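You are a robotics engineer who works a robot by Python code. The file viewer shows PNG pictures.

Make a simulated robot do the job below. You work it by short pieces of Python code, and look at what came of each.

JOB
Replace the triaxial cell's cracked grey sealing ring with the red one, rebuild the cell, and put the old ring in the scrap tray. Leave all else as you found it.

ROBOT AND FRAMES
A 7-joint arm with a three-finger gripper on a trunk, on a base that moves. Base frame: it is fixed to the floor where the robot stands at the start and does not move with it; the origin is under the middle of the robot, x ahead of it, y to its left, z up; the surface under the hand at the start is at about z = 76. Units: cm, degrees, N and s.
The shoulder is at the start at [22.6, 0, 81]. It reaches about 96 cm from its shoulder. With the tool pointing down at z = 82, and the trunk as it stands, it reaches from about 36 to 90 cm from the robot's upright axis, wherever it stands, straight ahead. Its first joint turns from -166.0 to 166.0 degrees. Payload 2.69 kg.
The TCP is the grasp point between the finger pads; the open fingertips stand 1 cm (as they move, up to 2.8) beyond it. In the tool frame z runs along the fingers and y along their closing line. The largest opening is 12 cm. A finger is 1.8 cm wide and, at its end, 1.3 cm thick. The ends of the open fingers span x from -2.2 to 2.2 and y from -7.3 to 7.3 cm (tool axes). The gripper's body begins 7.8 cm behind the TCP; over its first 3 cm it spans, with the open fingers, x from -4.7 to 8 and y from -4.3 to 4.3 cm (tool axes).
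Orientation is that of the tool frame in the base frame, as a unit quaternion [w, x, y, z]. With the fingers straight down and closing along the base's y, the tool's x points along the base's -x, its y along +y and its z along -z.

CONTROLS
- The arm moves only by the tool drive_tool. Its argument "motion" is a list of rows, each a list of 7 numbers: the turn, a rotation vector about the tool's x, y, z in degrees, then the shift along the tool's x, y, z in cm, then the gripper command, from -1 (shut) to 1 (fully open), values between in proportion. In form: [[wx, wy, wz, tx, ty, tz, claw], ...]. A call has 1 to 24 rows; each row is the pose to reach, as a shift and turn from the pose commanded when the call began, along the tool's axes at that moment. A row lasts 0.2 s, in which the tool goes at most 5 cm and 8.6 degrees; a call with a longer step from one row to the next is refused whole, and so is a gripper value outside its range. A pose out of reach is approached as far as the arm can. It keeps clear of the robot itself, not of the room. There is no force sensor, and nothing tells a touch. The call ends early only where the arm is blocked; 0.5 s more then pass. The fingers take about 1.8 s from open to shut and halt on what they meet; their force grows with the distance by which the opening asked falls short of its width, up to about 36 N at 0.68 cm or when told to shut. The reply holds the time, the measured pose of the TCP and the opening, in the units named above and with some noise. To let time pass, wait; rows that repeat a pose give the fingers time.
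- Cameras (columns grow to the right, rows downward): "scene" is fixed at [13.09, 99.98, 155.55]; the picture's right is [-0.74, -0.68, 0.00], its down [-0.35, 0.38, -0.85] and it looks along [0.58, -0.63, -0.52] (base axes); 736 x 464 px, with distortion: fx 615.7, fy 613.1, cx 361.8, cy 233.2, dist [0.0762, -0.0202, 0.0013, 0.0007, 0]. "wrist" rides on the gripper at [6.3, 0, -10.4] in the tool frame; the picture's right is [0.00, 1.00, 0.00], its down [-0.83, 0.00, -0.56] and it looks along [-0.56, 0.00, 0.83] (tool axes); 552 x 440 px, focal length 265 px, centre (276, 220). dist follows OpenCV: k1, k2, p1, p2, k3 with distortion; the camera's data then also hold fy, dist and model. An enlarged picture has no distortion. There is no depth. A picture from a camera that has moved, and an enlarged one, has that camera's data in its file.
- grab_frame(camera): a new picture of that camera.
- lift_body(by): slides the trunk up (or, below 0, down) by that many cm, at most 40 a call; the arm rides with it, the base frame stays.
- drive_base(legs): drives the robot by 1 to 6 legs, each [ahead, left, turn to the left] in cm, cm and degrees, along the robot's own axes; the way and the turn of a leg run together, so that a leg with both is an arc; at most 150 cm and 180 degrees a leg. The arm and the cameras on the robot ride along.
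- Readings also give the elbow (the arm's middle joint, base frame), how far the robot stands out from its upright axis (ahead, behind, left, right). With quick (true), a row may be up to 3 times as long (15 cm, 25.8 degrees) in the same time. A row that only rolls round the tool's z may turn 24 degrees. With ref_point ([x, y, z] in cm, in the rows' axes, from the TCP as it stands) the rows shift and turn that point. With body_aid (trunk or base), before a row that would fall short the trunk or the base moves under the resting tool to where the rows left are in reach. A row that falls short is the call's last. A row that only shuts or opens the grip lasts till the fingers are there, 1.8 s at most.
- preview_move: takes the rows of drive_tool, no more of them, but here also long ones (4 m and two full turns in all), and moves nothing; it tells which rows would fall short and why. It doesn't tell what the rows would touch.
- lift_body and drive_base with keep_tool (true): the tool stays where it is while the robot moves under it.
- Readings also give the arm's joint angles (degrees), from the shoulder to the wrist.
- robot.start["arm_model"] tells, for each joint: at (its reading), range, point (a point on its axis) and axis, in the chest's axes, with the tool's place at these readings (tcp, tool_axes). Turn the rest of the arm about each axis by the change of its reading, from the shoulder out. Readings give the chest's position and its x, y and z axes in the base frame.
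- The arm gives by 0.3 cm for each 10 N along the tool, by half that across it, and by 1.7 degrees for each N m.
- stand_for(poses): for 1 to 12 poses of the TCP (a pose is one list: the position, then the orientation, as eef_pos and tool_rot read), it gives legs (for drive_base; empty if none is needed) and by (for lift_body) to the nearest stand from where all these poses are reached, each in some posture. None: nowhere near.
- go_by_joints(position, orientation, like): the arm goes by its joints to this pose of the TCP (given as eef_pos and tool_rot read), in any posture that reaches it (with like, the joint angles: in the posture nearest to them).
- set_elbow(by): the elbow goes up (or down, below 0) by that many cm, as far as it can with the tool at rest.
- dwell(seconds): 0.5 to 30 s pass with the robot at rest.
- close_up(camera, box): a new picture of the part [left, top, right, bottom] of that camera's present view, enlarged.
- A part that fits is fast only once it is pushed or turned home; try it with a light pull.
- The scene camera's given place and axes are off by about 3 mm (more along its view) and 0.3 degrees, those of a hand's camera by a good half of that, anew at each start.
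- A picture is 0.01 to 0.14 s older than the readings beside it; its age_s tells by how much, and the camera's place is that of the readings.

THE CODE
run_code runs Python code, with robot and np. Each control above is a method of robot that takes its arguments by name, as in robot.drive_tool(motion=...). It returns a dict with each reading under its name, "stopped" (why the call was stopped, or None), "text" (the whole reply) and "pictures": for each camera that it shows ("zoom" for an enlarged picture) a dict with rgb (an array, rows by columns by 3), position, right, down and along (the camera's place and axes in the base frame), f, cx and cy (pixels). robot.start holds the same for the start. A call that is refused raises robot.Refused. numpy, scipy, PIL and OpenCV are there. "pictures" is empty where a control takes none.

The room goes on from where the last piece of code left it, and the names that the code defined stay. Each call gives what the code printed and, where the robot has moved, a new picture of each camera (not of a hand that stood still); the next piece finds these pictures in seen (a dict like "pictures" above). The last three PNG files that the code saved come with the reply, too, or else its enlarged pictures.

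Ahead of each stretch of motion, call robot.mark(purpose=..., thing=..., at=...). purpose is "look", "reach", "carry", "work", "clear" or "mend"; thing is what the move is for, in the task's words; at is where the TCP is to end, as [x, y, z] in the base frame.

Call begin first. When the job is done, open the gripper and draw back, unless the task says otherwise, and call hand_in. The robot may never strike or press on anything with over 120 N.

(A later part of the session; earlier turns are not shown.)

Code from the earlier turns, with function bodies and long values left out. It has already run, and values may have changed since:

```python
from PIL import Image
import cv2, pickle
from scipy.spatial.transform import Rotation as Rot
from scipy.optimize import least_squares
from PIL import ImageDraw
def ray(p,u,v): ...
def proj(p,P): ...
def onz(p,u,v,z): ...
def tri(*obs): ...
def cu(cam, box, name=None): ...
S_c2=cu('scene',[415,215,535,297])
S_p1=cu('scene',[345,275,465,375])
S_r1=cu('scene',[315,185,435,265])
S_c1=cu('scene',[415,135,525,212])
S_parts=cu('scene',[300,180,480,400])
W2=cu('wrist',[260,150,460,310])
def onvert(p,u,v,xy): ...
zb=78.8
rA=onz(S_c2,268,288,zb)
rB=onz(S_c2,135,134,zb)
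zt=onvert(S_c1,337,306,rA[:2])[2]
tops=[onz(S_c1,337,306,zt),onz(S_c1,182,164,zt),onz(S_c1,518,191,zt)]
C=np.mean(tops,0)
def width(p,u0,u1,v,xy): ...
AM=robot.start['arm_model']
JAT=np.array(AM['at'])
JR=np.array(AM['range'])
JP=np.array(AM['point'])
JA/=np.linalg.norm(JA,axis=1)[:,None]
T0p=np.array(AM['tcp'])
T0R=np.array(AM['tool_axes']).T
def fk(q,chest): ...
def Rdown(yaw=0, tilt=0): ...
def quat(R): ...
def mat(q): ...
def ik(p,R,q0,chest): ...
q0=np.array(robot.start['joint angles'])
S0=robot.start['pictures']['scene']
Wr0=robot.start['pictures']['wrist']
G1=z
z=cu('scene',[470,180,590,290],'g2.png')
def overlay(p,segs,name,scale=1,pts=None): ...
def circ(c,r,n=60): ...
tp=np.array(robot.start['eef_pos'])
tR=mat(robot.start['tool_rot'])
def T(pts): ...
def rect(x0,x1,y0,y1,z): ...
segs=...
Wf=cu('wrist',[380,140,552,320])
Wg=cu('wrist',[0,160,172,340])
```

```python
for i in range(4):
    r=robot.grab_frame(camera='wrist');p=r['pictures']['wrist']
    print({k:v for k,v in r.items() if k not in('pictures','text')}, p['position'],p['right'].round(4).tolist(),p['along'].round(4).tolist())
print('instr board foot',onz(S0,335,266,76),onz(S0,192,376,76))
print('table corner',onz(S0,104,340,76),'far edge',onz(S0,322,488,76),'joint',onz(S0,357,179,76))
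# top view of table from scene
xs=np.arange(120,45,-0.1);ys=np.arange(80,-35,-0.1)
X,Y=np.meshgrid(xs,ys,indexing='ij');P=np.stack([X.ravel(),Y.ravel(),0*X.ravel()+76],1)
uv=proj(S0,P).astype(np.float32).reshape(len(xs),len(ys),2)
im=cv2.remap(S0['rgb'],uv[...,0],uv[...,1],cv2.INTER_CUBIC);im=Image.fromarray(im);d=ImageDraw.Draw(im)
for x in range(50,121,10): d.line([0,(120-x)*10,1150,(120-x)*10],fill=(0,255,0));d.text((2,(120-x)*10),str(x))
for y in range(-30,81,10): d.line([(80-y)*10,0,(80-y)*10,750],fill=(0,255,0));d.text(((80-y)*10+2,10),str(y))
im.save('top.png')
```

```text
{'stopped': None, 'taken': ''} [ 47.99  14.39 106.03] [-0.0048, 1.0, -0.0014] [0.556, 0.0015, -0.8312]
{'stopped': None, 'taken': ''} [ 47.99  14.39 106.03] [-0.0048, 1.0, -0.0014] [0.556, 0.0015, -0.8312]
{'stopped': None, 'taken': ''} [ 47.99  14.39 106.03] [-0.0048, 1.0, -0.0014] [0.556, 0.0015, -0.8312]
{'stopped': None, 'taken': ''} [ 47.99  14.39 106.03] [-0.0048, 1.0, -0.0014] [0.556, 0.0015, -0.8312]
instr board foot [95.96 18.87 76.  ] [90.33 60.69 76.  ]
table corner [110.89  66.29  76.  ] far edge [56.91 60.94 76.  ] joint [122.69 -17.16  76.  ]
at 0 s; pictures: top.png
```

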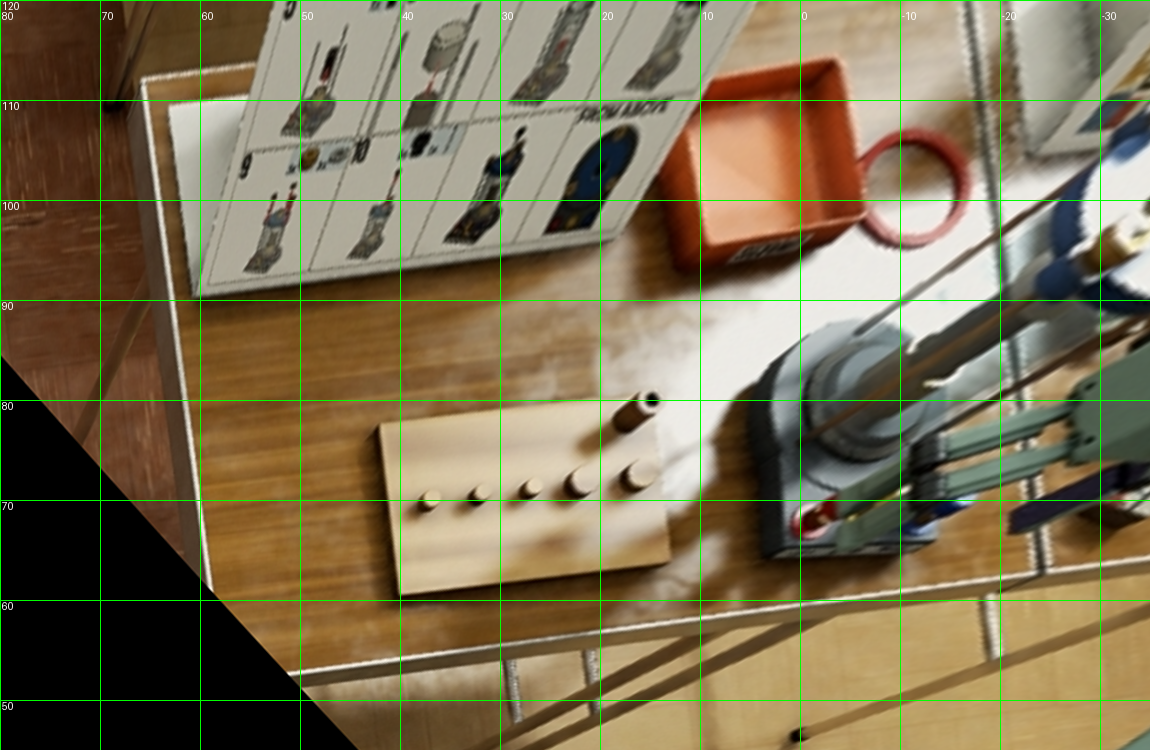

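```python
LOG=[]
def show(r):
    print({k:r[k] for k in ['stopped','time_s','eef_pos','tool_rot','finger_gap','joint angles','robot x, y, heading','chest position'] if k in r})
robot.mark(purpose='reach',thing='piston knob of the triaxial cell',at=[69.4,14.4,115.7])
r=robot.lift_body(by=20);show(r)
V1=robot.grab_frame(camera='wrist')['pictures']['wrist'];V1r=r
V1z=cu('wrist',[100,220,280,364],'v1.png')
r=robot.drive_base(legs=[[15,0,0]]);show(r);print(r['text'])
V2r=r;V2=robot.grab_frame(camera='wrist')['pictures']['wrist']
print({a:b for a,b in V2.items() if a!='rgb'})
```

```text
{'stopped': None, 'time_s': 3.0, 'eef_pos': [54.43, 14.34, 115.57], 'tool_rot': [0.0, 0.0, 1.0, 0.0], 'finger_gap': 11.99, 'joint angles': [39.3, 121.7, -52.1, 99.8, -47.9, 115.2, -98.4], 'robot x, y, heading': [-0.01, 0.37, 0.1], 'chest position': [12.56, -0.05, 100.85]}
{'stopped': None, 'time_s': 4.6, 'eef_pos': [69.53, 14.29, 115.64], 'tool_rot': [0.0, 0.0, 1.0, 0.0], 'finger_gap': 11.99, 'joint angles': [39.2, 121.7, -52.1, 99.6, -47.9, 115.3, -98.5], 'robot x, y, heading': [14.58, -0.17, -0.1], 'chest position': [27.52, -0.08, 100.94]}
time_s: 4.6
eef_pos: [69.53, 14.29, 115.64]
tool_rot: [0.0, 0.0, 1.0, 0.0]
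finger_gap: 11.99
joint angles: [39.2, 121.7, -52.1, 99.6, -47.9, 115.3, -98.5]
elbow: [61.96, -16.66, 121.96]
trunk travel left (down, up): [-58.6, 2.7]
robot x, y, heading: [14.58, -0.17, -0.1]
stands out: [59.2, 30.6, 30.6, 30.6]
chest position: [27.52, -0.08, 100.94]
chest axes: [[1.0, 0.0, -0.0003], [0.0, 1.0, 0.0], [0.0003, 0.0, 1.0]]
{'position': array([ 63.05,  14.41, 125.98]), 'right': array([-0.,  1., -0.]), 'down': array([0.83, 0.  , 0.56]), 'along': array([ 0.56,  0.  , -0.83]), 'f': 265.3, 'cx': 276.0, 'cy': 220.0, 'age_s': 0.019}
at 5 s; pictures: scene, wrist, v1.png
```

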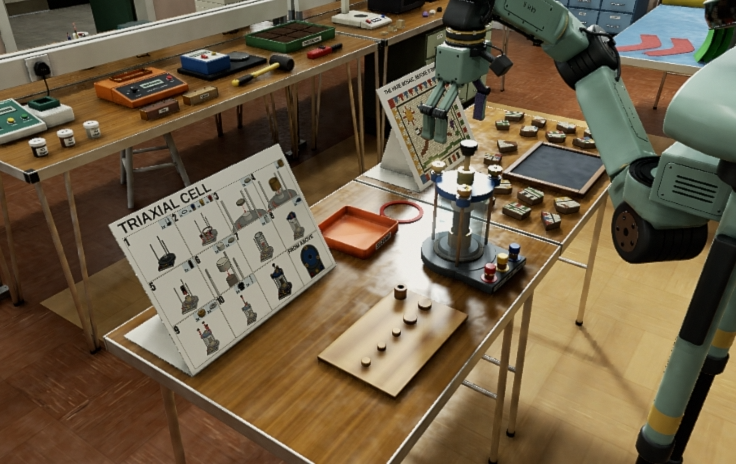

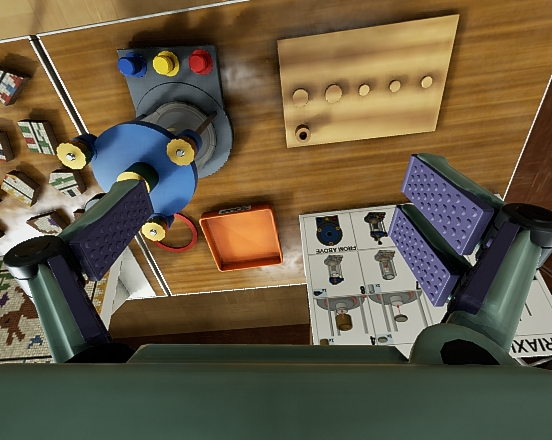

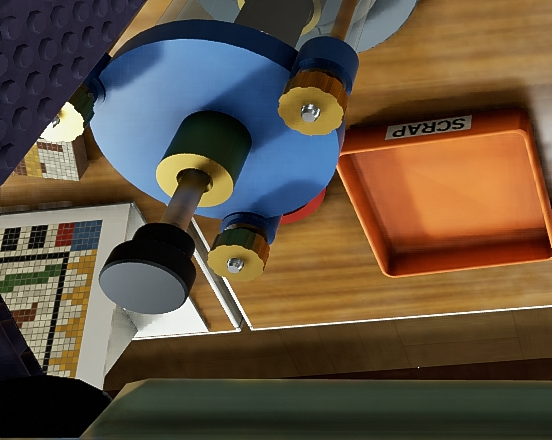

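```python
np.set_printoptions(precision=3,suppress=True,linewidth=160)
print(V1['position'],V1['right'],V1['down'],V1['along']);print(V2['position'],V2['right'].tolist(),V2['down'].tolist(),V2['along'].tolist())
print(repr(V2r['tool_rot']),type(V2r['eef_pos']))
V2a=cu('wrist',[50,115,210,245],'v2a.png')
V2b=cu('wrist',[275,40,445,160],'v2b.png')
S_base=cu('scene',[415,215,535,297],'sbase.png')
print(open('now.json').read()[:1500])
```

```text
[ 48.14  14.34 125.91] [-0.004  1.    -0.   ] [0.832 0.003 0.554] [ 0.554  0.002 -0.832]
[ 63.05  14.41 125.98] [-0.0041, 1.0, -0.001] [0.8315, 0.0038, 0.5555] [0.5555, 0.0015, -0.8315]
[0.0, 0.0, 1.0, 0.0] <class 'list'>
{"scene": "pics/040_scene", "wrist": "pics/040_wrist"}
at 5 s; pictures: v2a.png, v2b.png, sbase.png
```

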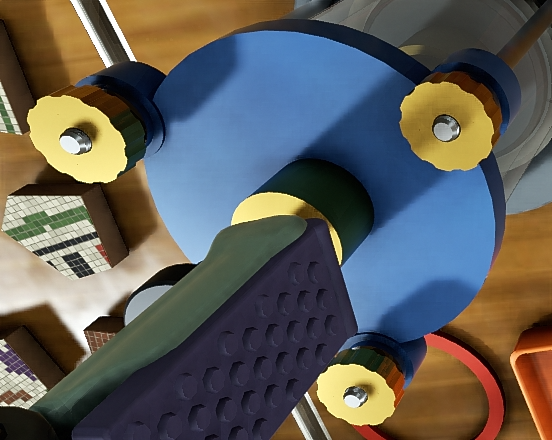

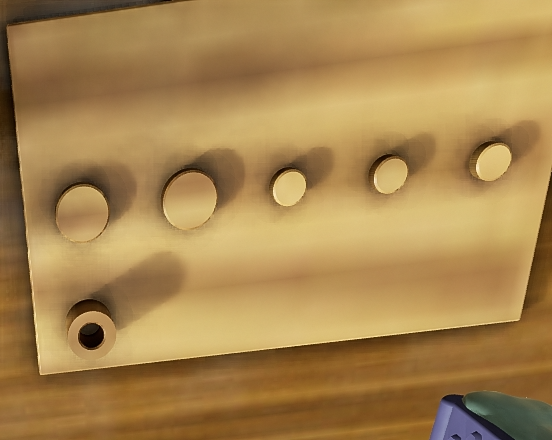

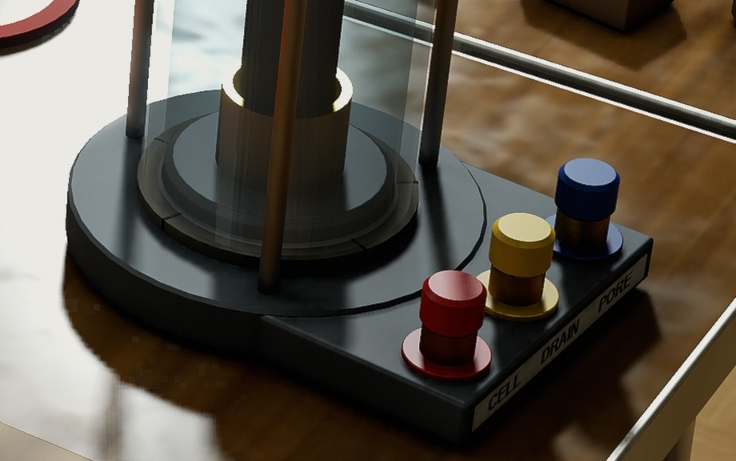

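```python
import time
OBS=[]  # (name, pic, u, v, camtype, viewid, sigma px)
def camR(p): 
    M=np.stack([p['right'],p['down'],p['along']],1);U,_,Vt=np.linalg.svd(M);return U@Vt
def corr(p,d,e=None):
    R=camR(p);q=dict(p);R2=R@Rot.from_rotvec(np.radians(d[3:])).as_matrix();pos=np.array(p['position'])+R@d[:3]
    if e is not None: pos=pos+e[:3];R2=Rot.from_rotvec(np.radians(e[3:])).as_matrix()@R2
    q['position']=pos;q['right'],q['down'],q['along']=R2.T;return q
def ob(name,p,u,v,s=1.0):
    cam='s' if abs(p['position'][1]-99.98)<.01 else 'w'
    OBS.append((name,p,u,v,cam,tuple(np.round(p['position'],2)),s))
CAL={'s':np.zeros(6),'w':np.zeros(6)};PT={};VE={}
EXTRA=[]
def bundle(verbose=True):
    global PT,VE
    names=sorted({o[0] for o in OBS});views=sorted({o[5] for o in OBS if o[4]=='w'})
    X0=[]
    for n in names:
        oo=[(o[1],o[2],o[3]) for o in OBS if o[0]==n]
        X0.append(PT[n] if n in PT else tri(*oo)[0])
    x0=np.r_[CAL['s'],CAL['w'],np.zeros(6*len(views)),np.ravel(X0)];nv=len(views)
    def un(x): return {'s':x[:6],'w':x[6:12]},{v:x[12+6*i:18+6*i] for i,v in enumerate(views)},{n:x[12+6*nv+3*i:15+6*nv+3*i] for i,n in enumerate(names)}
    def f(x):
        c,e,P=un(x);r=[c['s']/[.3,.3,.5,.3,.3,.3],c['w']/[.17,.17,.25,.17,.17,.17]]
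        for v in views: r.append(e[v]/[.05,.05,.05,.06,.06,.06])
        cache={}
        for n,p,u,v,cam,vid,s in OBS:
            k=id(p)
            if k not in cache: cache[k]=corr(p,c[cam],e[vid] if cam=='w' else None)
            r.append((proj(cache[k],P[n])[0]-[u,v])/s)
        for g in EXTRA: r.append(np.atleast_1d(g(c,P)))
        return np.concatenate(r)
    s=least_squares(f,x0,loss='soft_l1',f_scale=2);c,VE,P=un(s.x);CAL.update(c);PT.update(P)
    cov=np.linalg.inv(s.jac.T@s.jac);sd=np.sqrt(np.diag(cov))
    if verbose:
        print('cost',round(s.cost,1),'scene',c['s'],'wrist',c['w'],'sd',sd[6:12])
        for i,n in enumerate(names): print(n,P[n].round(2),sd[12+6*nv+3*i:15+6*nv+3*i].round(2))
        res=s.fun[12+6*nv:12+6*nv+2*len(OBS)].reshape(-1,2)
        for o,rr in zip(OBS,res):
            if np.abs(rr).max()>2: print(' bad',o[0],o[4],o[5],rr)
def K(p):
    if abs(p['position'][1]-99.98)<.01: return corr(p,CAL['s'])
    return corr(p,CAL['w'],VE.get(tuple(np.round(p['position'],2))))
for n,uv in dict(nutA=(448,126),nutC=(78,139),nutB=(357,394.5)).items(): ob(n,V2a,*uv)
for n,uv in dict(nutA=(311,110),nutB=(235,263),knob=(142,288)).items(): ob(n,V1z,*uv)
for n,uv in dict(nutA=(337,316),nutB=(181,172),nutC=(517,198),knob=(363,49)).items(): ob(n,S_c1,*uv,s=1.5)
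for n,uv in dict(sock=(348,54),big1=(458,129),big2=(392,194),sm1=(328,256),sm2=(260,323),sm3=(188,393)).items(): ob(n,S_p1,*uv)
for n,uv in dict(sock=(133,361),big1=(125,257),big2=(236,246)).items(): ob(n,W2,*uv)
for n,uv in dict(sock=(91,336),big1=(82,214),big2=(189,201),sm1=(289,188),sm2=(389,175),sm3=(493,162)).items(): ob(n,V2b,*uv)
ob('bc1',S_p1,659,186,1.5);ob('bc1',W2,47,100,1.5);ob('bc1',V2b,7,26,1.5)
bundle()
print([np.linalg.norm(PT[a]-PT[b]) for a,b in [('nutA','nutB'),('nutB','nutC'),('nutA','nutC')]],(PT['nutA']+PT['nutB']+PT['nutC'])/3)
r=robot.preview_move(motion=[[0,0,0,-7.5,-16,5,0.2]]);print(r)
```

```text
cost 1.5 scene [ 0.014  0.139 -0.119 -0.185 -0.005 -0.035] wrist [-0.022  0.039 -0.022 -0.019  0.007 -0.006] sd [0.165 0.165 0.238 0.142 0.154 0.126]
bc1 [62.75 14.49 76.61] [0.24 0.2  0.29]
big1 [70.78 18.42 77.74] [0.24 0.2  0.28]
big2 [70.14 23.85 77.69] [0.24 0.2  0.27]
knob [ 76.83  -2.02 104.58] [0.26 0.23 0.27]
nutA [73.08  3.96 97.75] [0.23 0.2  0.26]
nutB [83.87 -1.71 97.75] [0.27 0.23 0.28]
nutC [73.58 -8.21 97.74] [0.24 0.26 0.3 ]
sm1 [69.52 28.85 77.75] [0.24 0.21 0.28]
sm2 [68.93 33.81 77.7 ] [0.24 0.21 0.28]
sm3 [68.3  38.82 77.77] [0.24 0.21 0.27]
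sock [76.57 19.09 79.27] [0.25 0.21 0.28]
[np.float64(12.19015068015048), np.float64(12.172008474614048), np.float64(12.181701134153661)] [76.845 -1.986 97.748]
{'stopped': None, 'text': 'every row is in reach', 'every row is in reach': '', 'pictures': {}}
at 5 s; pictures: scene, wrist
```

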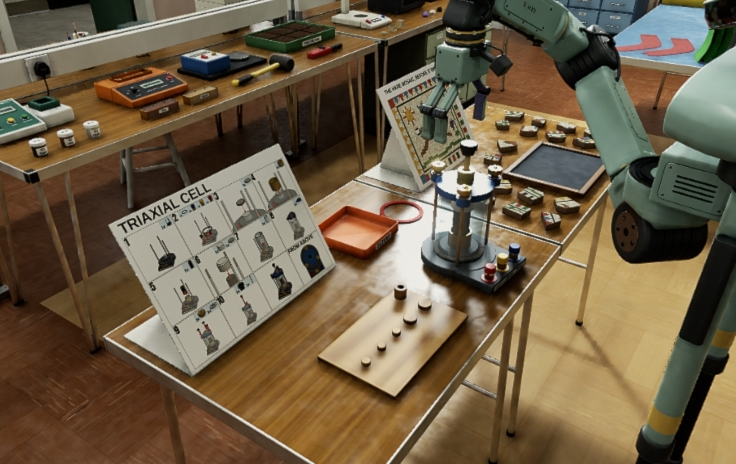

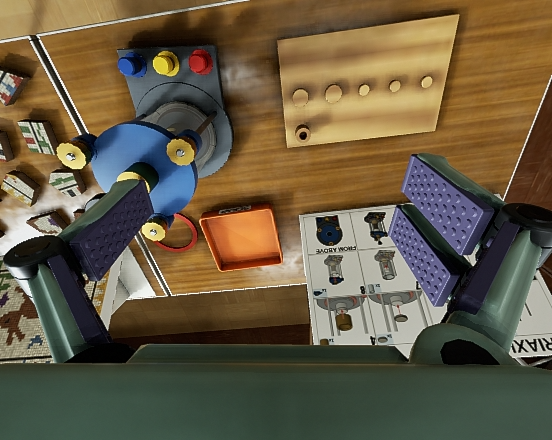

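```python
from scipy.interpolate import PchipInterpolator
# commanded state: x,y,z,yaw,tilt,gap
ST=np.array([69.44,14.33,115.63,0.,0.,12.])
RES=[]
def rows_for(states,s0):
    R0=Rdown(s0[3],s0[4]);rows=[]
    for s in states:
        R=Rdown(s[3],s[4])
        if abs(s[4])<1e-9 and abs(s0[4])<1e-9: rv=np.array([0,0,-(s[3]-s0[3])])
        else: rv=np.degrees(Rot.from_matrix(R0.T@R).as_rotvec())
        rows.append([*map(float,rv),*map(float,R0.T@(s[:3]-s0[:3])),float(np.clip(s[5]/6-1,-1,1))])
    return rows
def send(states,quick=False,verbose=True):
    global ST,LAST
    states=[np.array(s,float) for s in states]
    nch=int(np.ceil(len(states)/24));per=int(np.ceil(len(states)/nch))
    for i in range(0,len(states),per):
        ch=states[i:i+per];kw={'quick':True} if quick else {}
        r=robot.drive_tool(motion=rows_for(ch,ST),**kw);LAST=r
        if r['stopped']:
            print('STOPPED',r['text']);raise RuntimeError('stopped')
        ST=ch[-1].copy()
        e=np.array(r['eef_pos'])-ST[:3];er=np.degrees(Rot.from_matrix(mat(r['tool_rot'])@Rdown(ST[3],ST[4]).T).as_rotvec())
        RES.append((ST.copy(),e,er,r['finger_gap'],r['joint angles'],r['chest position']))
        if verbose: print('t',r['time_s'],'cmd',ST.round(2),'err',e.round(2),er.round(2),'gap',r['finger_gap'],'q',r['joint angles'],'cz',r['chest position'][2])
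        if np.linalg.norm(e)>1.0: print(r['text']);raise RuntimeError('off')
    return r
def W(p=None,yaw=None,tilt=None,gap=None,z=None,base=None):
    s=(ST if base is None else base).copy()
    if p is not None: s[:len(p)]=p
    if z is not None: s[2]=z
    if yaw is not None: s[3]=yaw
    if tilt is not None: s[4]=tilt
    if gap is not None: s[5]=gap
    return s
def path(wps,v=3.0,w=8.0,g=1.3,start=None,ease=True):
    # smooth path through waypoints; v cm/row, w deg/row, g cm of opening/row
    P=np.array([ST if start is None else start]+list(wps));d=np.diff(P,axis=0)
    vv=np.broadcast_to(v,len(d))
    L=np.maximum.reduce([np.linalg.norm(d[:,:3],axis=1)/vv,np.hypot(d[:,3],d[:,4])/w,np.abs(d[:,5])/g,np.full(len(d),1e-3)])
    t=np.r_[0,np.cumsum(L)];f=PchipInterpolator(t,P,axis=0)
    n=max(1,int(np.ceil(t[-1]+(1.5 if ease else 0))))
    while True:
        if ease and n>2:
            wt=np.minimum(np.minimum(np.arange(1,n+1),np.arange(n,0,-1))/2.5,1)
        else: wt=np.ones(n)
        S=f(np.cumsum(wt)/wt.sum()*t[-1]);S[-1]=P[-1]
        D=np.diff(np.vstack([P[0],S]),axis=0)
        if np.linalg.norm(D[:,:3],axis=1).max()<=min(4.9,max(vv)*1.35) and np.hypot(D[:,3],D[:,4]).max()<=max(8.5,w*1.07): return list(S)
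        n+=1
def go(*wps,quick=False,**kw): return send(path(wps,**kw),quick=quick)
def grip(gap): return send([W(gap=gap)])
def wz(P,half=45,name=None,cam='wrist'):
    # enlarged picture about world point P
    p=robot.grab_frame(camera=cam)['pictures'][cam];u,v=proj(K(p),P)[0];H,Wd=p['rgb'].shape[:2]
    hw=half;hh=half*H/Wd
    u=np.clip(u,hw,Wd-hw);v=np.clip(v,hh,H-hh)
    return cu(cam,[int(round(u-hw)),int(round(v-hh)),int(round(u+hw)),int(round(v+hh))],name)
def sz(P,half=61,name=None): return wz(P,half,name,'scene')
C=np.array([76.84,-2.0])
robot.mark(purpose='reach',thing='piston knob',at=[76.84,-2.0,105.2])
go(W([76.84,-2.0,109.5],gap=6))
V3=robot.grab_frame(camera='wrist')['pictures']['wrist']
V3k=wz(PT['knob'],80,'v3k.png');S3=sz([76.84,-2,107],61,'s3.png')
```

```text
t 6.7 cmd [ 76.84  -2.   109.5    0.     0.     6.  ] err [-0.07 -0.02  0.02] [0.   0.34 0.23] gap 6.0 q [59.6, 111.7, -56.6, 101.9, -58.5, 115.3, -124.1] cz 100.96
at 7 s; pictures: scene, wrist, v3k.png, s3.png
```

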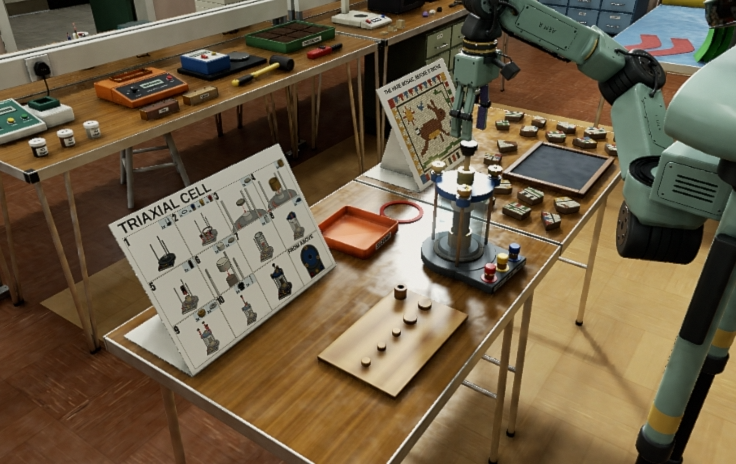

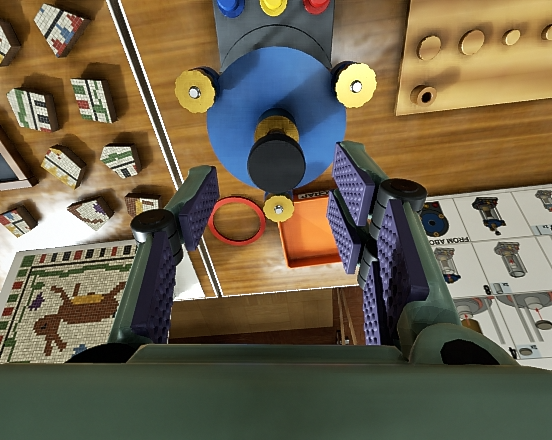

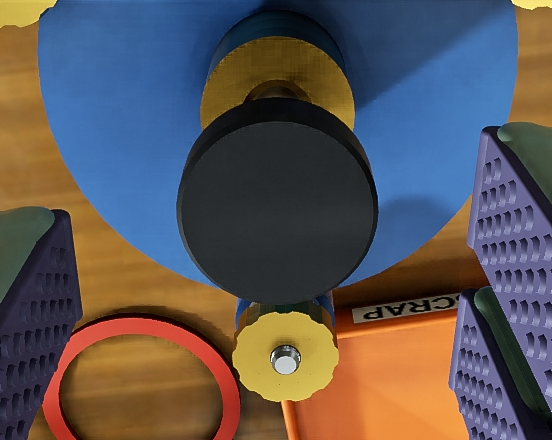

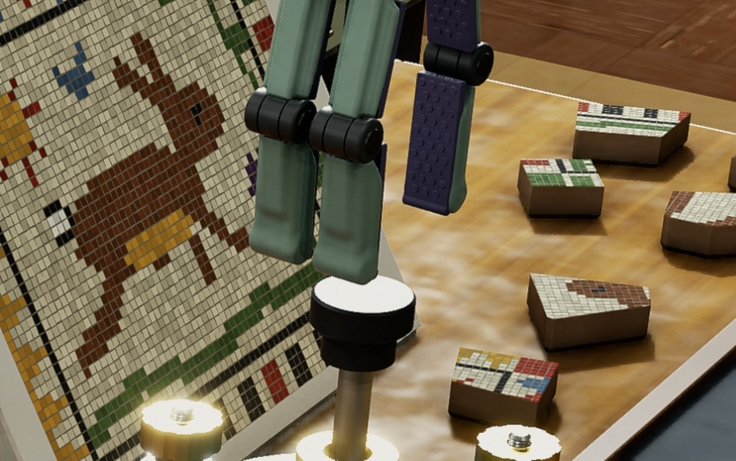

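```python
from scipy.ndimage import map_coordinates, gaussian_filter
def fitc(p,c,r,srch=8,arcs=None,fixr=False,name=None,sig=1.0,iters=3,sc=2):
    # fit a level circle at height c[2] to colour edges; returns centre, radius, image point of centre
    q=K(p);img=gaussian_filter(p['rgb'].astype(float),(sig,sig,0));c=np.array(c,float)
    a=np.radians(np.arange(0,360,3.))
    if arcs is not None: a=np.radians(np.concatenate([np.arange(a0,a1,2.) for a0,a1 in arcs]))
    for it in range(iters):
        u=np.stack([np.cos(a),np.sin(a),0*a],1);uv=proj(q,c+r*u);n=proj(q,c+(r*1.02)*u)-uv
        tg=proj(q,c+r*np.stack([np.cos(a+.01),np.sin(a+.01),0*a],1))-uv;nn=np.stack([tg[:,1],-tg[:,0]],1);nn*=np.sign((nn*n).sum(1))[:,None];nn/=np.linalg.norm(nn,axis=1)[:,None]
        s_=srch if it==0 else max(2.5,srch/2**it)
        ts=np.arange(-s_,s_+.01,.25);Q=uv[:,None]+ts[None,:,None]*nn[:,None]
        pr=np.stack([map_coordinates(img[...,k],[Q[...,1],Q[...,0]],order=1,mode='nearest') for k in range(3)],-1)
        g=np.linalg.norm(np.gradient(pr,axis=1),axis=2);i=g.argmax(1);E=uv+ts[i][:,None]*nn
        ok=(E[:,0]>2)&(E[:,1]>2)&(E[:,0]<img.shape[1]-3)&(E[:,1]<img.shape[0]-3)&(i>0)&(i<len(ts)-1)
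        Pw=np.array([onz(q,*e,c[2])[:2] for e in E[ok]]);px=np.linalg.norm(c-q['position'])/q['f']
        s=least_squares(lambda x:np.r_[np.linalg.norm(Pw-x[:2],axis=1)-x[2],(x[2]-r)*(100 if fixr else 0)],[c[0],c[1],r],loss='cauchy',f_scale=1.0*px)
        c[:2]=s.x[:2];r=s.x[2]
    if name:
        overlay(q,[circ(c,r),([c],(255,0,0))]+[([np.r_[x,c[2]]],(0,255,255)) for x in Pw[::6]],name,sc)
    return c,r,proj(q,c)[0],np.median(np.abs(s.fun))
def toolray(p,u,v,st=None):
    # ray in the tool frame (nominal mount)
    q=corr(p,CAL['w']);o,d=ray(q,u,v);R=camR(p)
    Rm=MOUNT_R;return MOUNT_P+Rm@(R.T@(o-p['position'])),Rm@(R.T@d)
MOUNT_R=np.diag([-1.,1,-1]).T@camR(Wr0)
print(MOUNT_R)
offs=[np.diag([-1.,1,-1])@(a['position']-np.array(b['eef_pos'])) for a,b in [(Wr0,robot.start),(V1,V1r),(V2,V2r)]]+[mat(LAST['tool_rot']).T@(V3['position']-LAST['eef_pos'])]
print(offs);MOUNT_P=np.mean(offs,0)
def tplane(p,u,v,ax,val):
    o,d=toolray(p,u,v);return o+d*(val-o[ax])/d[ax]
for uv,x in [((70,212),.9),((82,318),-.9),((482,130),2.2),((468,243),.4),((461,291),-.4),((449,385),-2.2)]:
    print(uv,tplane(V3k,*uv,0,x),tplane(V3k,*uv,1,-3 if uv[0]<200 else 3))
V3a=wz(PT['nutA'],46,'a.png');V3c=wz(PT['nutC'],46,'c.png');V3b=wz(PT['nutB'],46)
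print(fitc(V3k,PT['knob'],1.72,name='o1.png'))
for n,p in [('nutA',V3a),('nutB',V3b),('nutC',V3c)]: print(n,fitc(p,PT[n],1.48,srch=12,name='o_'+n+'.png' if n!='nutB' else None))
print(LAST['pictures'].keys(),V3['position'],V3k['position'])
```

```text
[[ 0.005 -0.831 -0.556]
 [ 1.     0.005  0.002]
 [ 0.001 -0.556  0.831]]
[array([  6.38,   0.03, -10.3 ]), array([  6.29,   0.  , -10.34]), array([  6.48,   0.12, -10.34]), array([  6.413,  -0.034, -10.372])]
(70, 212) [ 0.9   -3.149  2.829] [ 1.158 -3.     2.205]
(82, 318) [-0.9   -3.151  2.73 ] [-0.552 -3.     2.103]
(482, 130) [2.2   3.014 2.836] [2.22  3.    2.773]
(468, 243) [0.4   3.036 2.871] [0.471 3.    2.714]
(461, 291) [-0.4    3.006  2.787] [-0.387  3.     2.76 ]
(449, 385) [-2.2    3.009  2.77 ] [-2.175  3.     2.732]
(array([ 76.791,  -2.031, 104.576]), np.float64(1.7439621272676376), array([276.843, 218.405]), np.float64(0.007834555039623714))
nutA (array([72.997,  3.952, 97.752]), np.float64(1.512500397793496), array([275.499, 213.624]), np.float64(0.0023512933603762054))
nutB (array([83.813, -1.728, 97.749]), np.float64(1.5092111506573396), array([274.14 , 217.653]), np.float64(0.005839536042957949))
nutC (array([73.488, -8.251, 97.743]), np.float64(1.5071500649413423), array([274.611, 213.028]), np.float64(0.0030821545578274545))
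dict_keys([]) [ 70.42  -2.08 119.93] [ 70.42  -2.08 119.93]
at 7 s; pictures: o1.png, o_nutA.png, o_nutC.png
```

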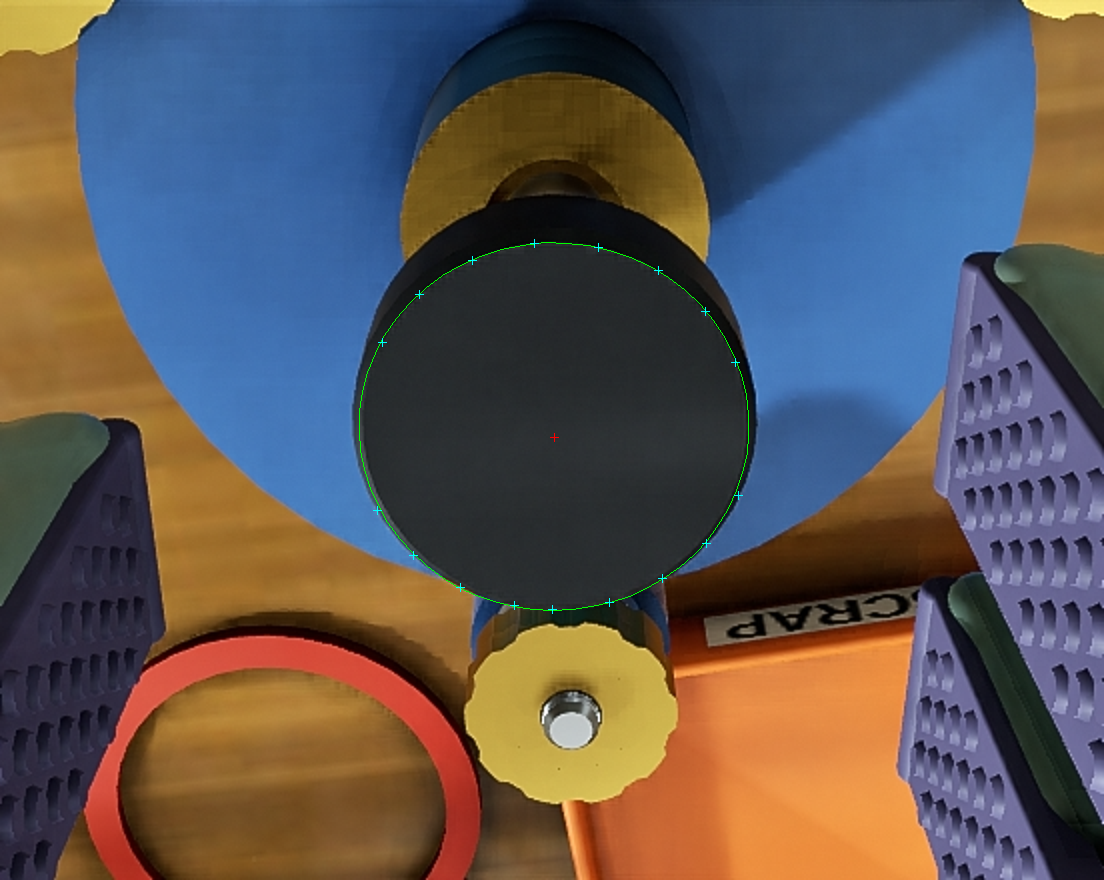

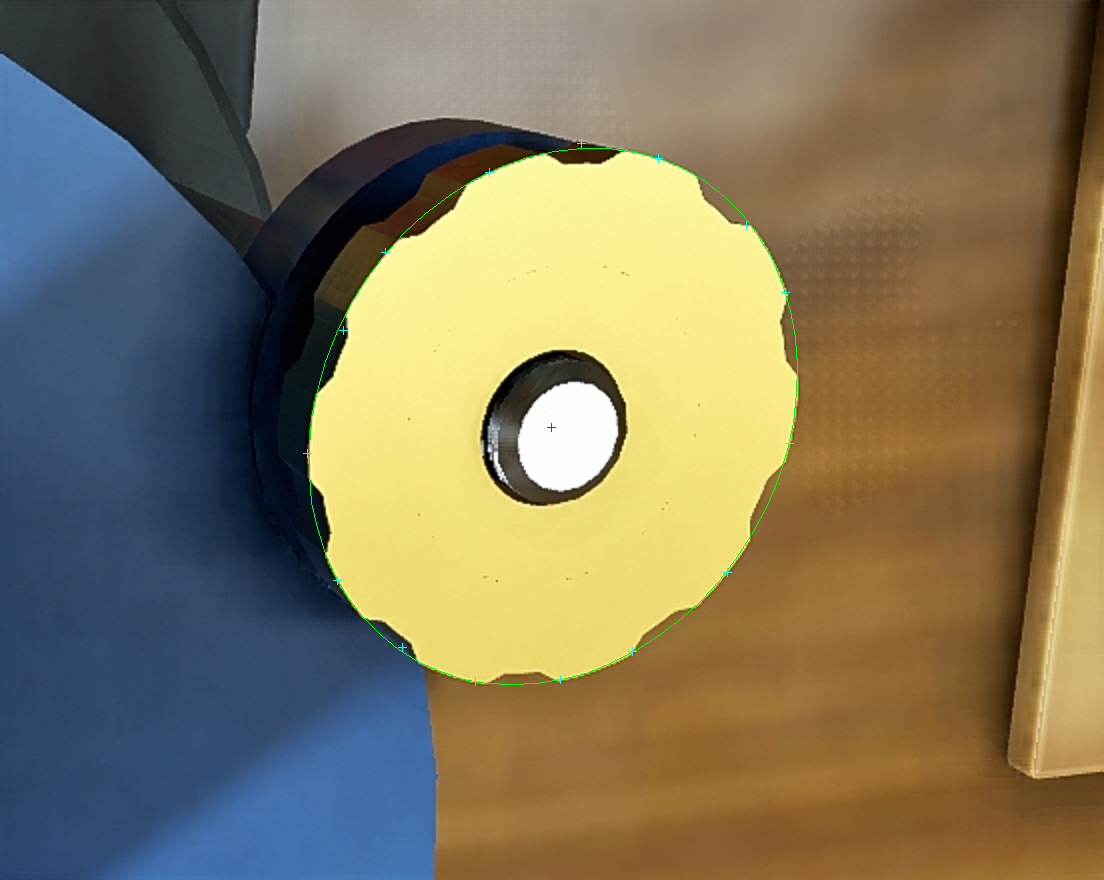

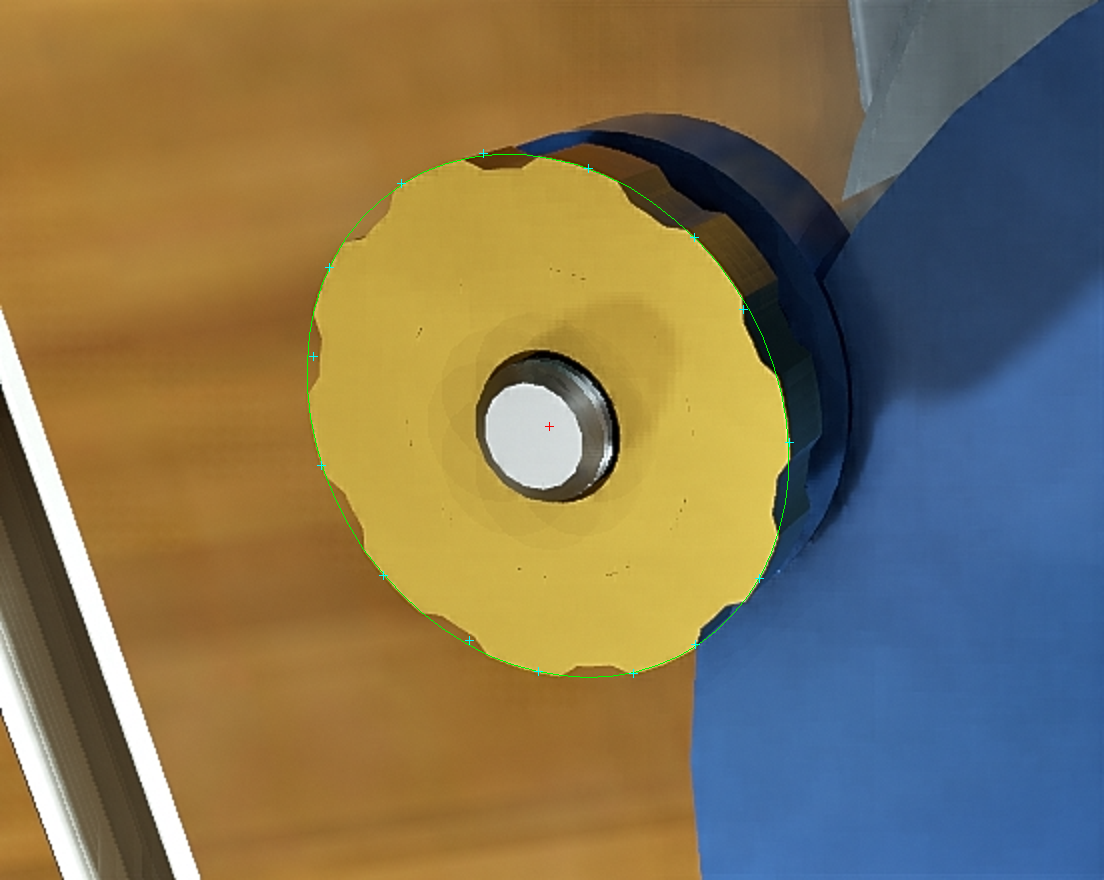

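```python
ob('knob',V3k,276.8,218.4)
for n,p,uv in [('nutA',V3a,(275.5,213.6)),('nutB',V3b,(274.1,217.7)),('nutC',V3c,(274.6,213.0))]: ob(n,p,*uv,s=1.0)
V3p=cu('wrist',[400,20,552,140],'v3p.png');V3r=cu('wrist',[195,170,355,290])
go(W([76.87,-1.95,105.4],gap=5.0),v=1.6)
grip(2.8)
robot.mark(purpose='carry',thing='piston with knob',at=[76.57,19.09,92])
go(W(z=108.4),v=1.0)
S4=sz([76.84,-2,102],61,'s4.png');V4=cu('wrist',[176,120,376,280],'v4.png')
```

```text
t 8.4 cmd [ 76.87  -1.95 105.4    0.     0.     5.  ] err [0.01 0.05 0.06] [-0.11  0.   -0.23] gap 5.5 q [61.8, 109.6, -59.9, 107.6, -60.4, 110.5, -123.3] cz 100.96
t 9.6 cmd [ 76.87  -1.95 105.4    0.     0.     2.8 ] err [0.03 0.09 0.07] [-0.11  0.   -0.34] gap 3.49 q [61.7, 109.6, -59.9, 107.6, -60.4, 110.5, -123.2] cz 100.97
t 10.9 cmd [ 76.87  -1.95 108.4    0.     0.     2.8 ] err [-0.07  0.12  0.01] [-0.11  0.   -0.34] gap 3.49 q [60.6, 112.0, -57.9, 103.6, -58.7, 113.1, -123.9] cz 100.96
at 11 s; pictures: scene, wrist, v3p.png, s4.png, v4.png
```

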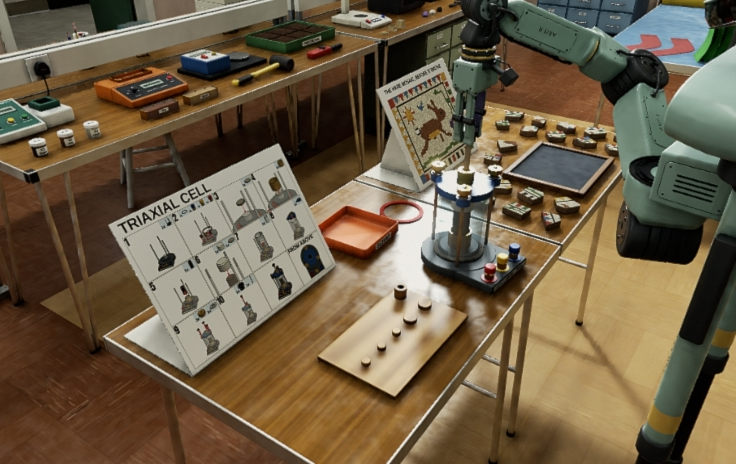

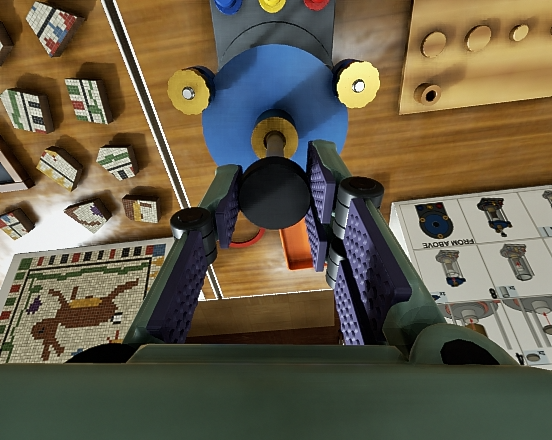

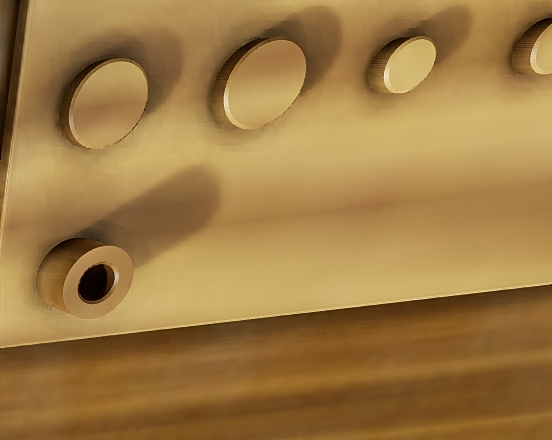

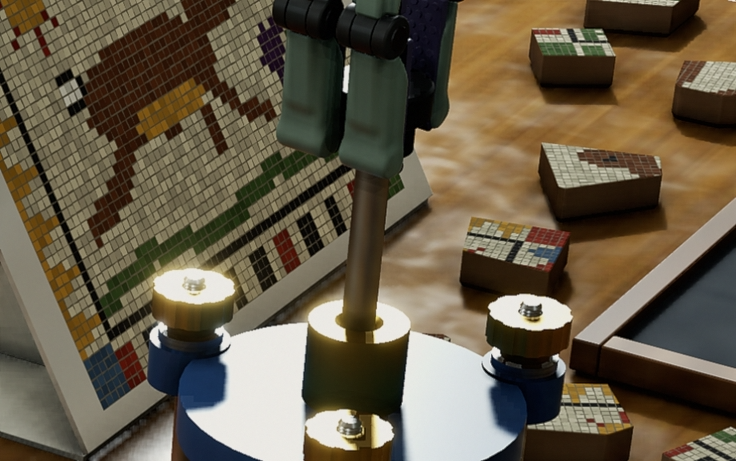

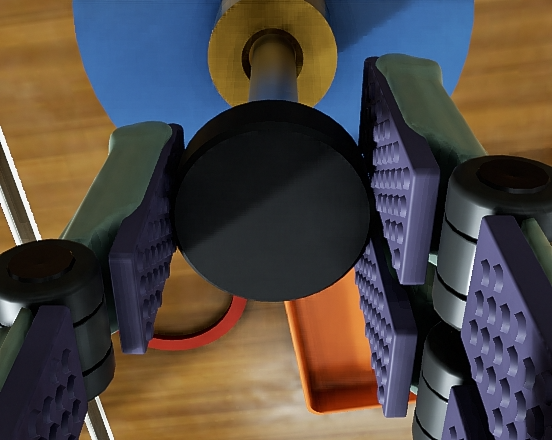

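```python
go(W(z=113.8),v=2.0)
S5=sz([76.84,-2,104],61,'s5.png');V5=cu('wrist',[216,70,336,166],'v5.png')
for n,uv in dict(sock=(98,282),big1=(108,103),big2=(267,83),sm1=(411,65)).items(): ob(n,V3p,*uv,s=1.5)
bundle()
```

```text
t 12.3 cmd [ 76.87  -1.95 113.8    0.     0.     2.8 ] err [-0.07 -0.04  0.02] [-0.23  0.   -0.34] gap 3.49 q [60.4, 119.1, -56.8, 95.5, -54.2, 115.6, -127.5] cz 100.9
cost 6.2 scene [ 0.011  0.093  0.157 -0.173  0.06  -0.067] wrist [ 0.     0.025 -0.06  -0.045 -0.126 -0.016] sd [0.163 0.163 0.238 0.133 0.133 0.107]
bc1 [62.68 14.44 76.76] [0.23 0.2  0.27]
big1 [70.7  18.33 77.87] [0.23 0.2  0.25]
big2 [70.04 23.78 77.86] [0.23 0.2  0.25]
knob [ 76.78  -2.06 104.64] [0.2  0.18 0.24]
nutA [73.02  3.9  97.8 ] [0.2  0.18 0.23]
nutB [83.81 -1.78 97.8 ] [0.22 0.19 0.25]
nutC [73.5  -8.27 97.81] [0.21 0.19 0.25]
sm1 [69.45 28.76 77.89] [0.23 0.2  0.25]
sm2 [68.86 33.69 77.83] [0.23 0.2  0.26]
sm3 [68.24 38.69 77.89] [0.23 0.2  0.26]
sock [76.46 19.02 79.41] [0.23 0.2  0.25]
at 12 s; pictures: scene, wrist, s5.png, v5.png
```

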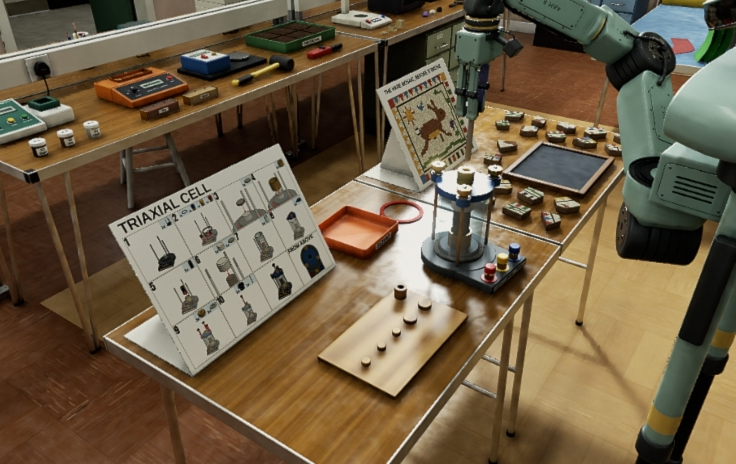

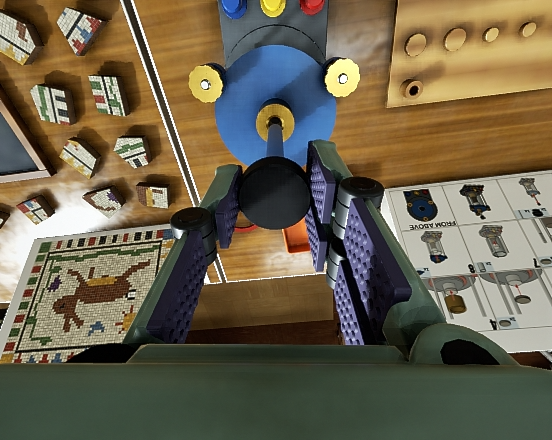

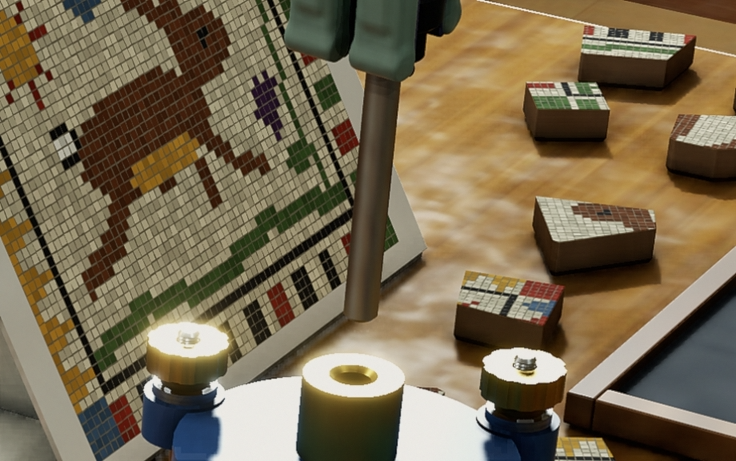

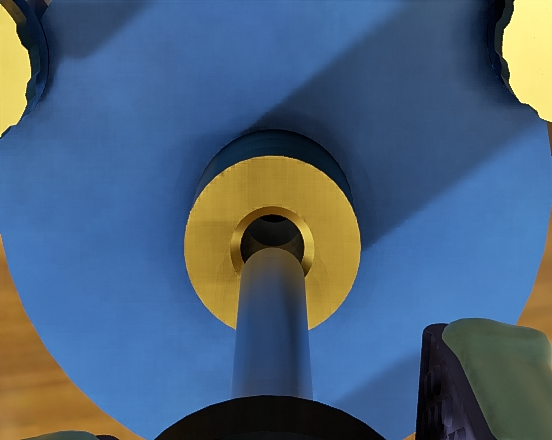

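```python
tip=onvert(K(S5),361,313,[76.8,-2.0]);bt=onvert(K(S5),353,374,[76.8,-2.0]);print(tip,bt)
print(fitc(V5,[76.78,-2.05,bt[2]],1.85,arcs=[(60,300)]))
PL=113.8-tip[2];print(PL)
go(W([76.7,10,113]),W([76.55,18.3,103]),W([76.52,19.07,79.41+PL+0.8]),v=[4,4,3])
S6=sz([76.5,19,81],61,'s6.png');V6=cu('wrist',[230,80,322,153],'v6.png')
```

```text
[ 76.703  -2.061 100.978] [76.759 -2.025 98.607]
(array([76.856, -1.992, 98.607]), np.float64(1.8075668264890044), array([271.85, 250.05]), np.float64(0.0009796357893259167))
12.82185995362343
t 15.1 cmd [76.52 19.07 93.03  0.    0.    2.8 ] err [-0.08  0.02  0.12] [-0.11  0.   -0.34] gap 3.49 q [33.3, 108.1, -77.8, 111.9, -68.6, 94.2, -98.5] cz 100.89
at 15 s; pictures: scene, wrist, s6.png, v6.png
```

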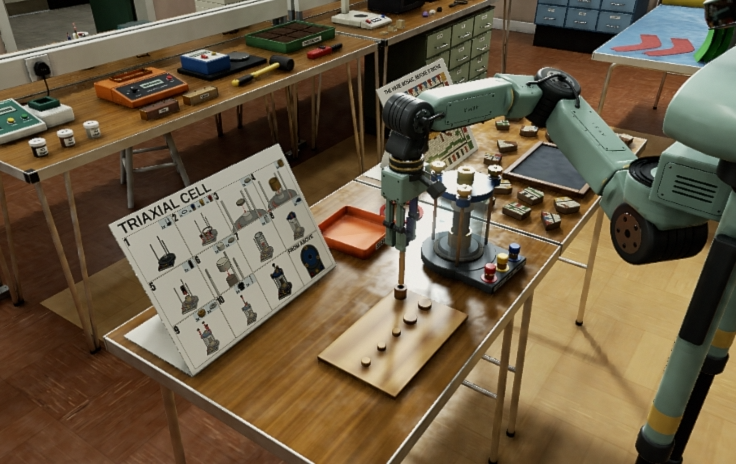

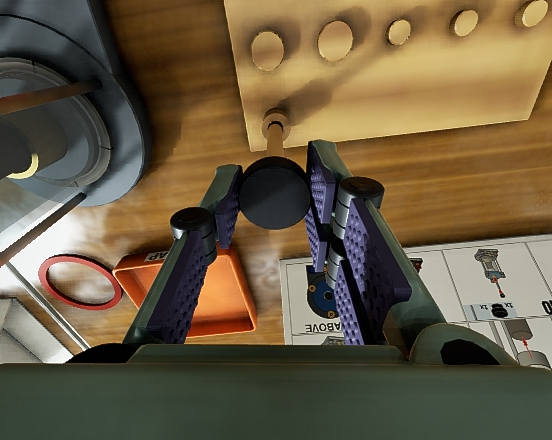

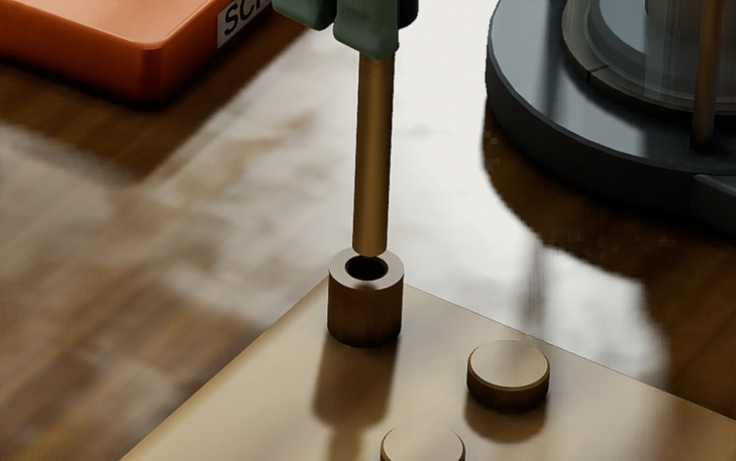

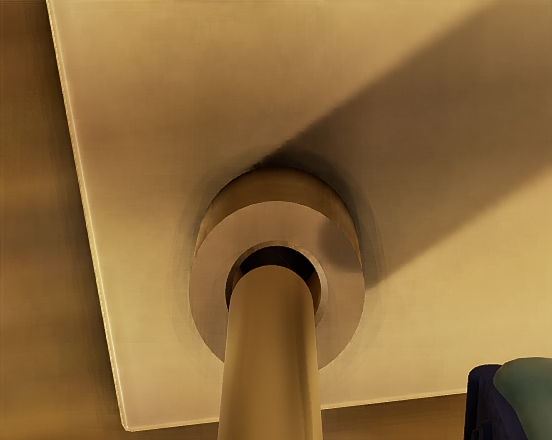

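```python
c,r,uv,_=fitc(V6,PT['sock'],1.3,arcs=[(40,320)],name='o1.png');print(c,r,uv)
ob('sock',V6,*uv,s=1.0)
c2,r2,uv2,_=fitc(S6,PT['sock'],1.3,srch=4,arcs=[(10,260)],name='o2.png');print(c2,r2,uv2)
bundle()
for z in [80.1,80.2,80.3,80.4]:
    a=fitc(V6,[76.45,19.0,z],.6,arcs=[(115,245)],fixr=True);b=fitc(S6,[76.45,19.0,z],.6,srch=4,arcs=[(50,200)],fixr=True)
    print(z,a[0],a[1],b[0],b[1])
print(fitc(V6,PT['sock'],1.3,arcs=[(40,320)]),fitc(S6,PT['sock'],1.3,srch=4,arcs=[(10,260)]))
```

```text
[76.442 19.004 79.415] 1.3044380149986317 [276.286 293.287]
[76.455 19.01  79.415] 1.2953680717029556 [366.08  267.417]
cost 6.2 scene [ 0.013  0.093  0.176 -0.175  0.067 -0.081] wrist [ 0.002  0.024 -0.063 -0.033 -0.135 -0.02 ] sd [0.163 0.163 0.237 0.113 0.117 0.104]
bc1 [62.66 14.43 76.77] [0.21 0.19 0.26]
big1 [70.68 18.32 77.87] [0.21 0.19 0.25]
big2 [70.02 23.77 77.87] [0.21 0.18 0.25]
knob [ 76.77  -2.06 104.64] [0.2  0.18 0.23]
nutA [73.01  3.89 97.8 ] [0.2  0.18 0.23]
nutB [83.8  -1.79 97.81] [0.21 0.18 0.24]
nutC [73.49 -8.28 97.82] [0.2  0.18 0.25]
sm1 [69.43 28.74 77.89] [0.21 0.19 0.25]
sm2 [68.84 33.68 77.83] [0.21 0.19 0.26]
sm3 [68.23 38.68 77.9 ] [0.21 0.19 0.26]
sock [76.44 19.01 79.42] [0.21 0.18 0.25]
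80.1 [76.457 18.933 80.1  ] 0.6000043331994557 [76.584 18.704 80.1  ] 0.5999865383803149
80.2 [76.432 18.934 80.2  ] 0.6000025718562778 [76.501 18.81  80.2  ] 0.5999596403187968
80.3 [76.408 18.934 80.3  ] 0.6000013620125679 [76.417 18.916 80.3  ] 0.5999377773681004
80.4 [76.384 18.935 80.4  ] 0.5999995998615479 [76.333 19.024 80.4  ] 0.5999299124751121
(array([76.439, 19.007, 79.419]), np.float64(1.3041956441335056), array([276.281, 293.282]), np.float64(0.0032092787034856407)) (array([76.438, 19.   , 79.419]), np.float64(1.2953532507749328), array([366.074, 267.417]), np.float64(0.008788124004041054))
at 15 s; pictures: o1.png, o2.png
```

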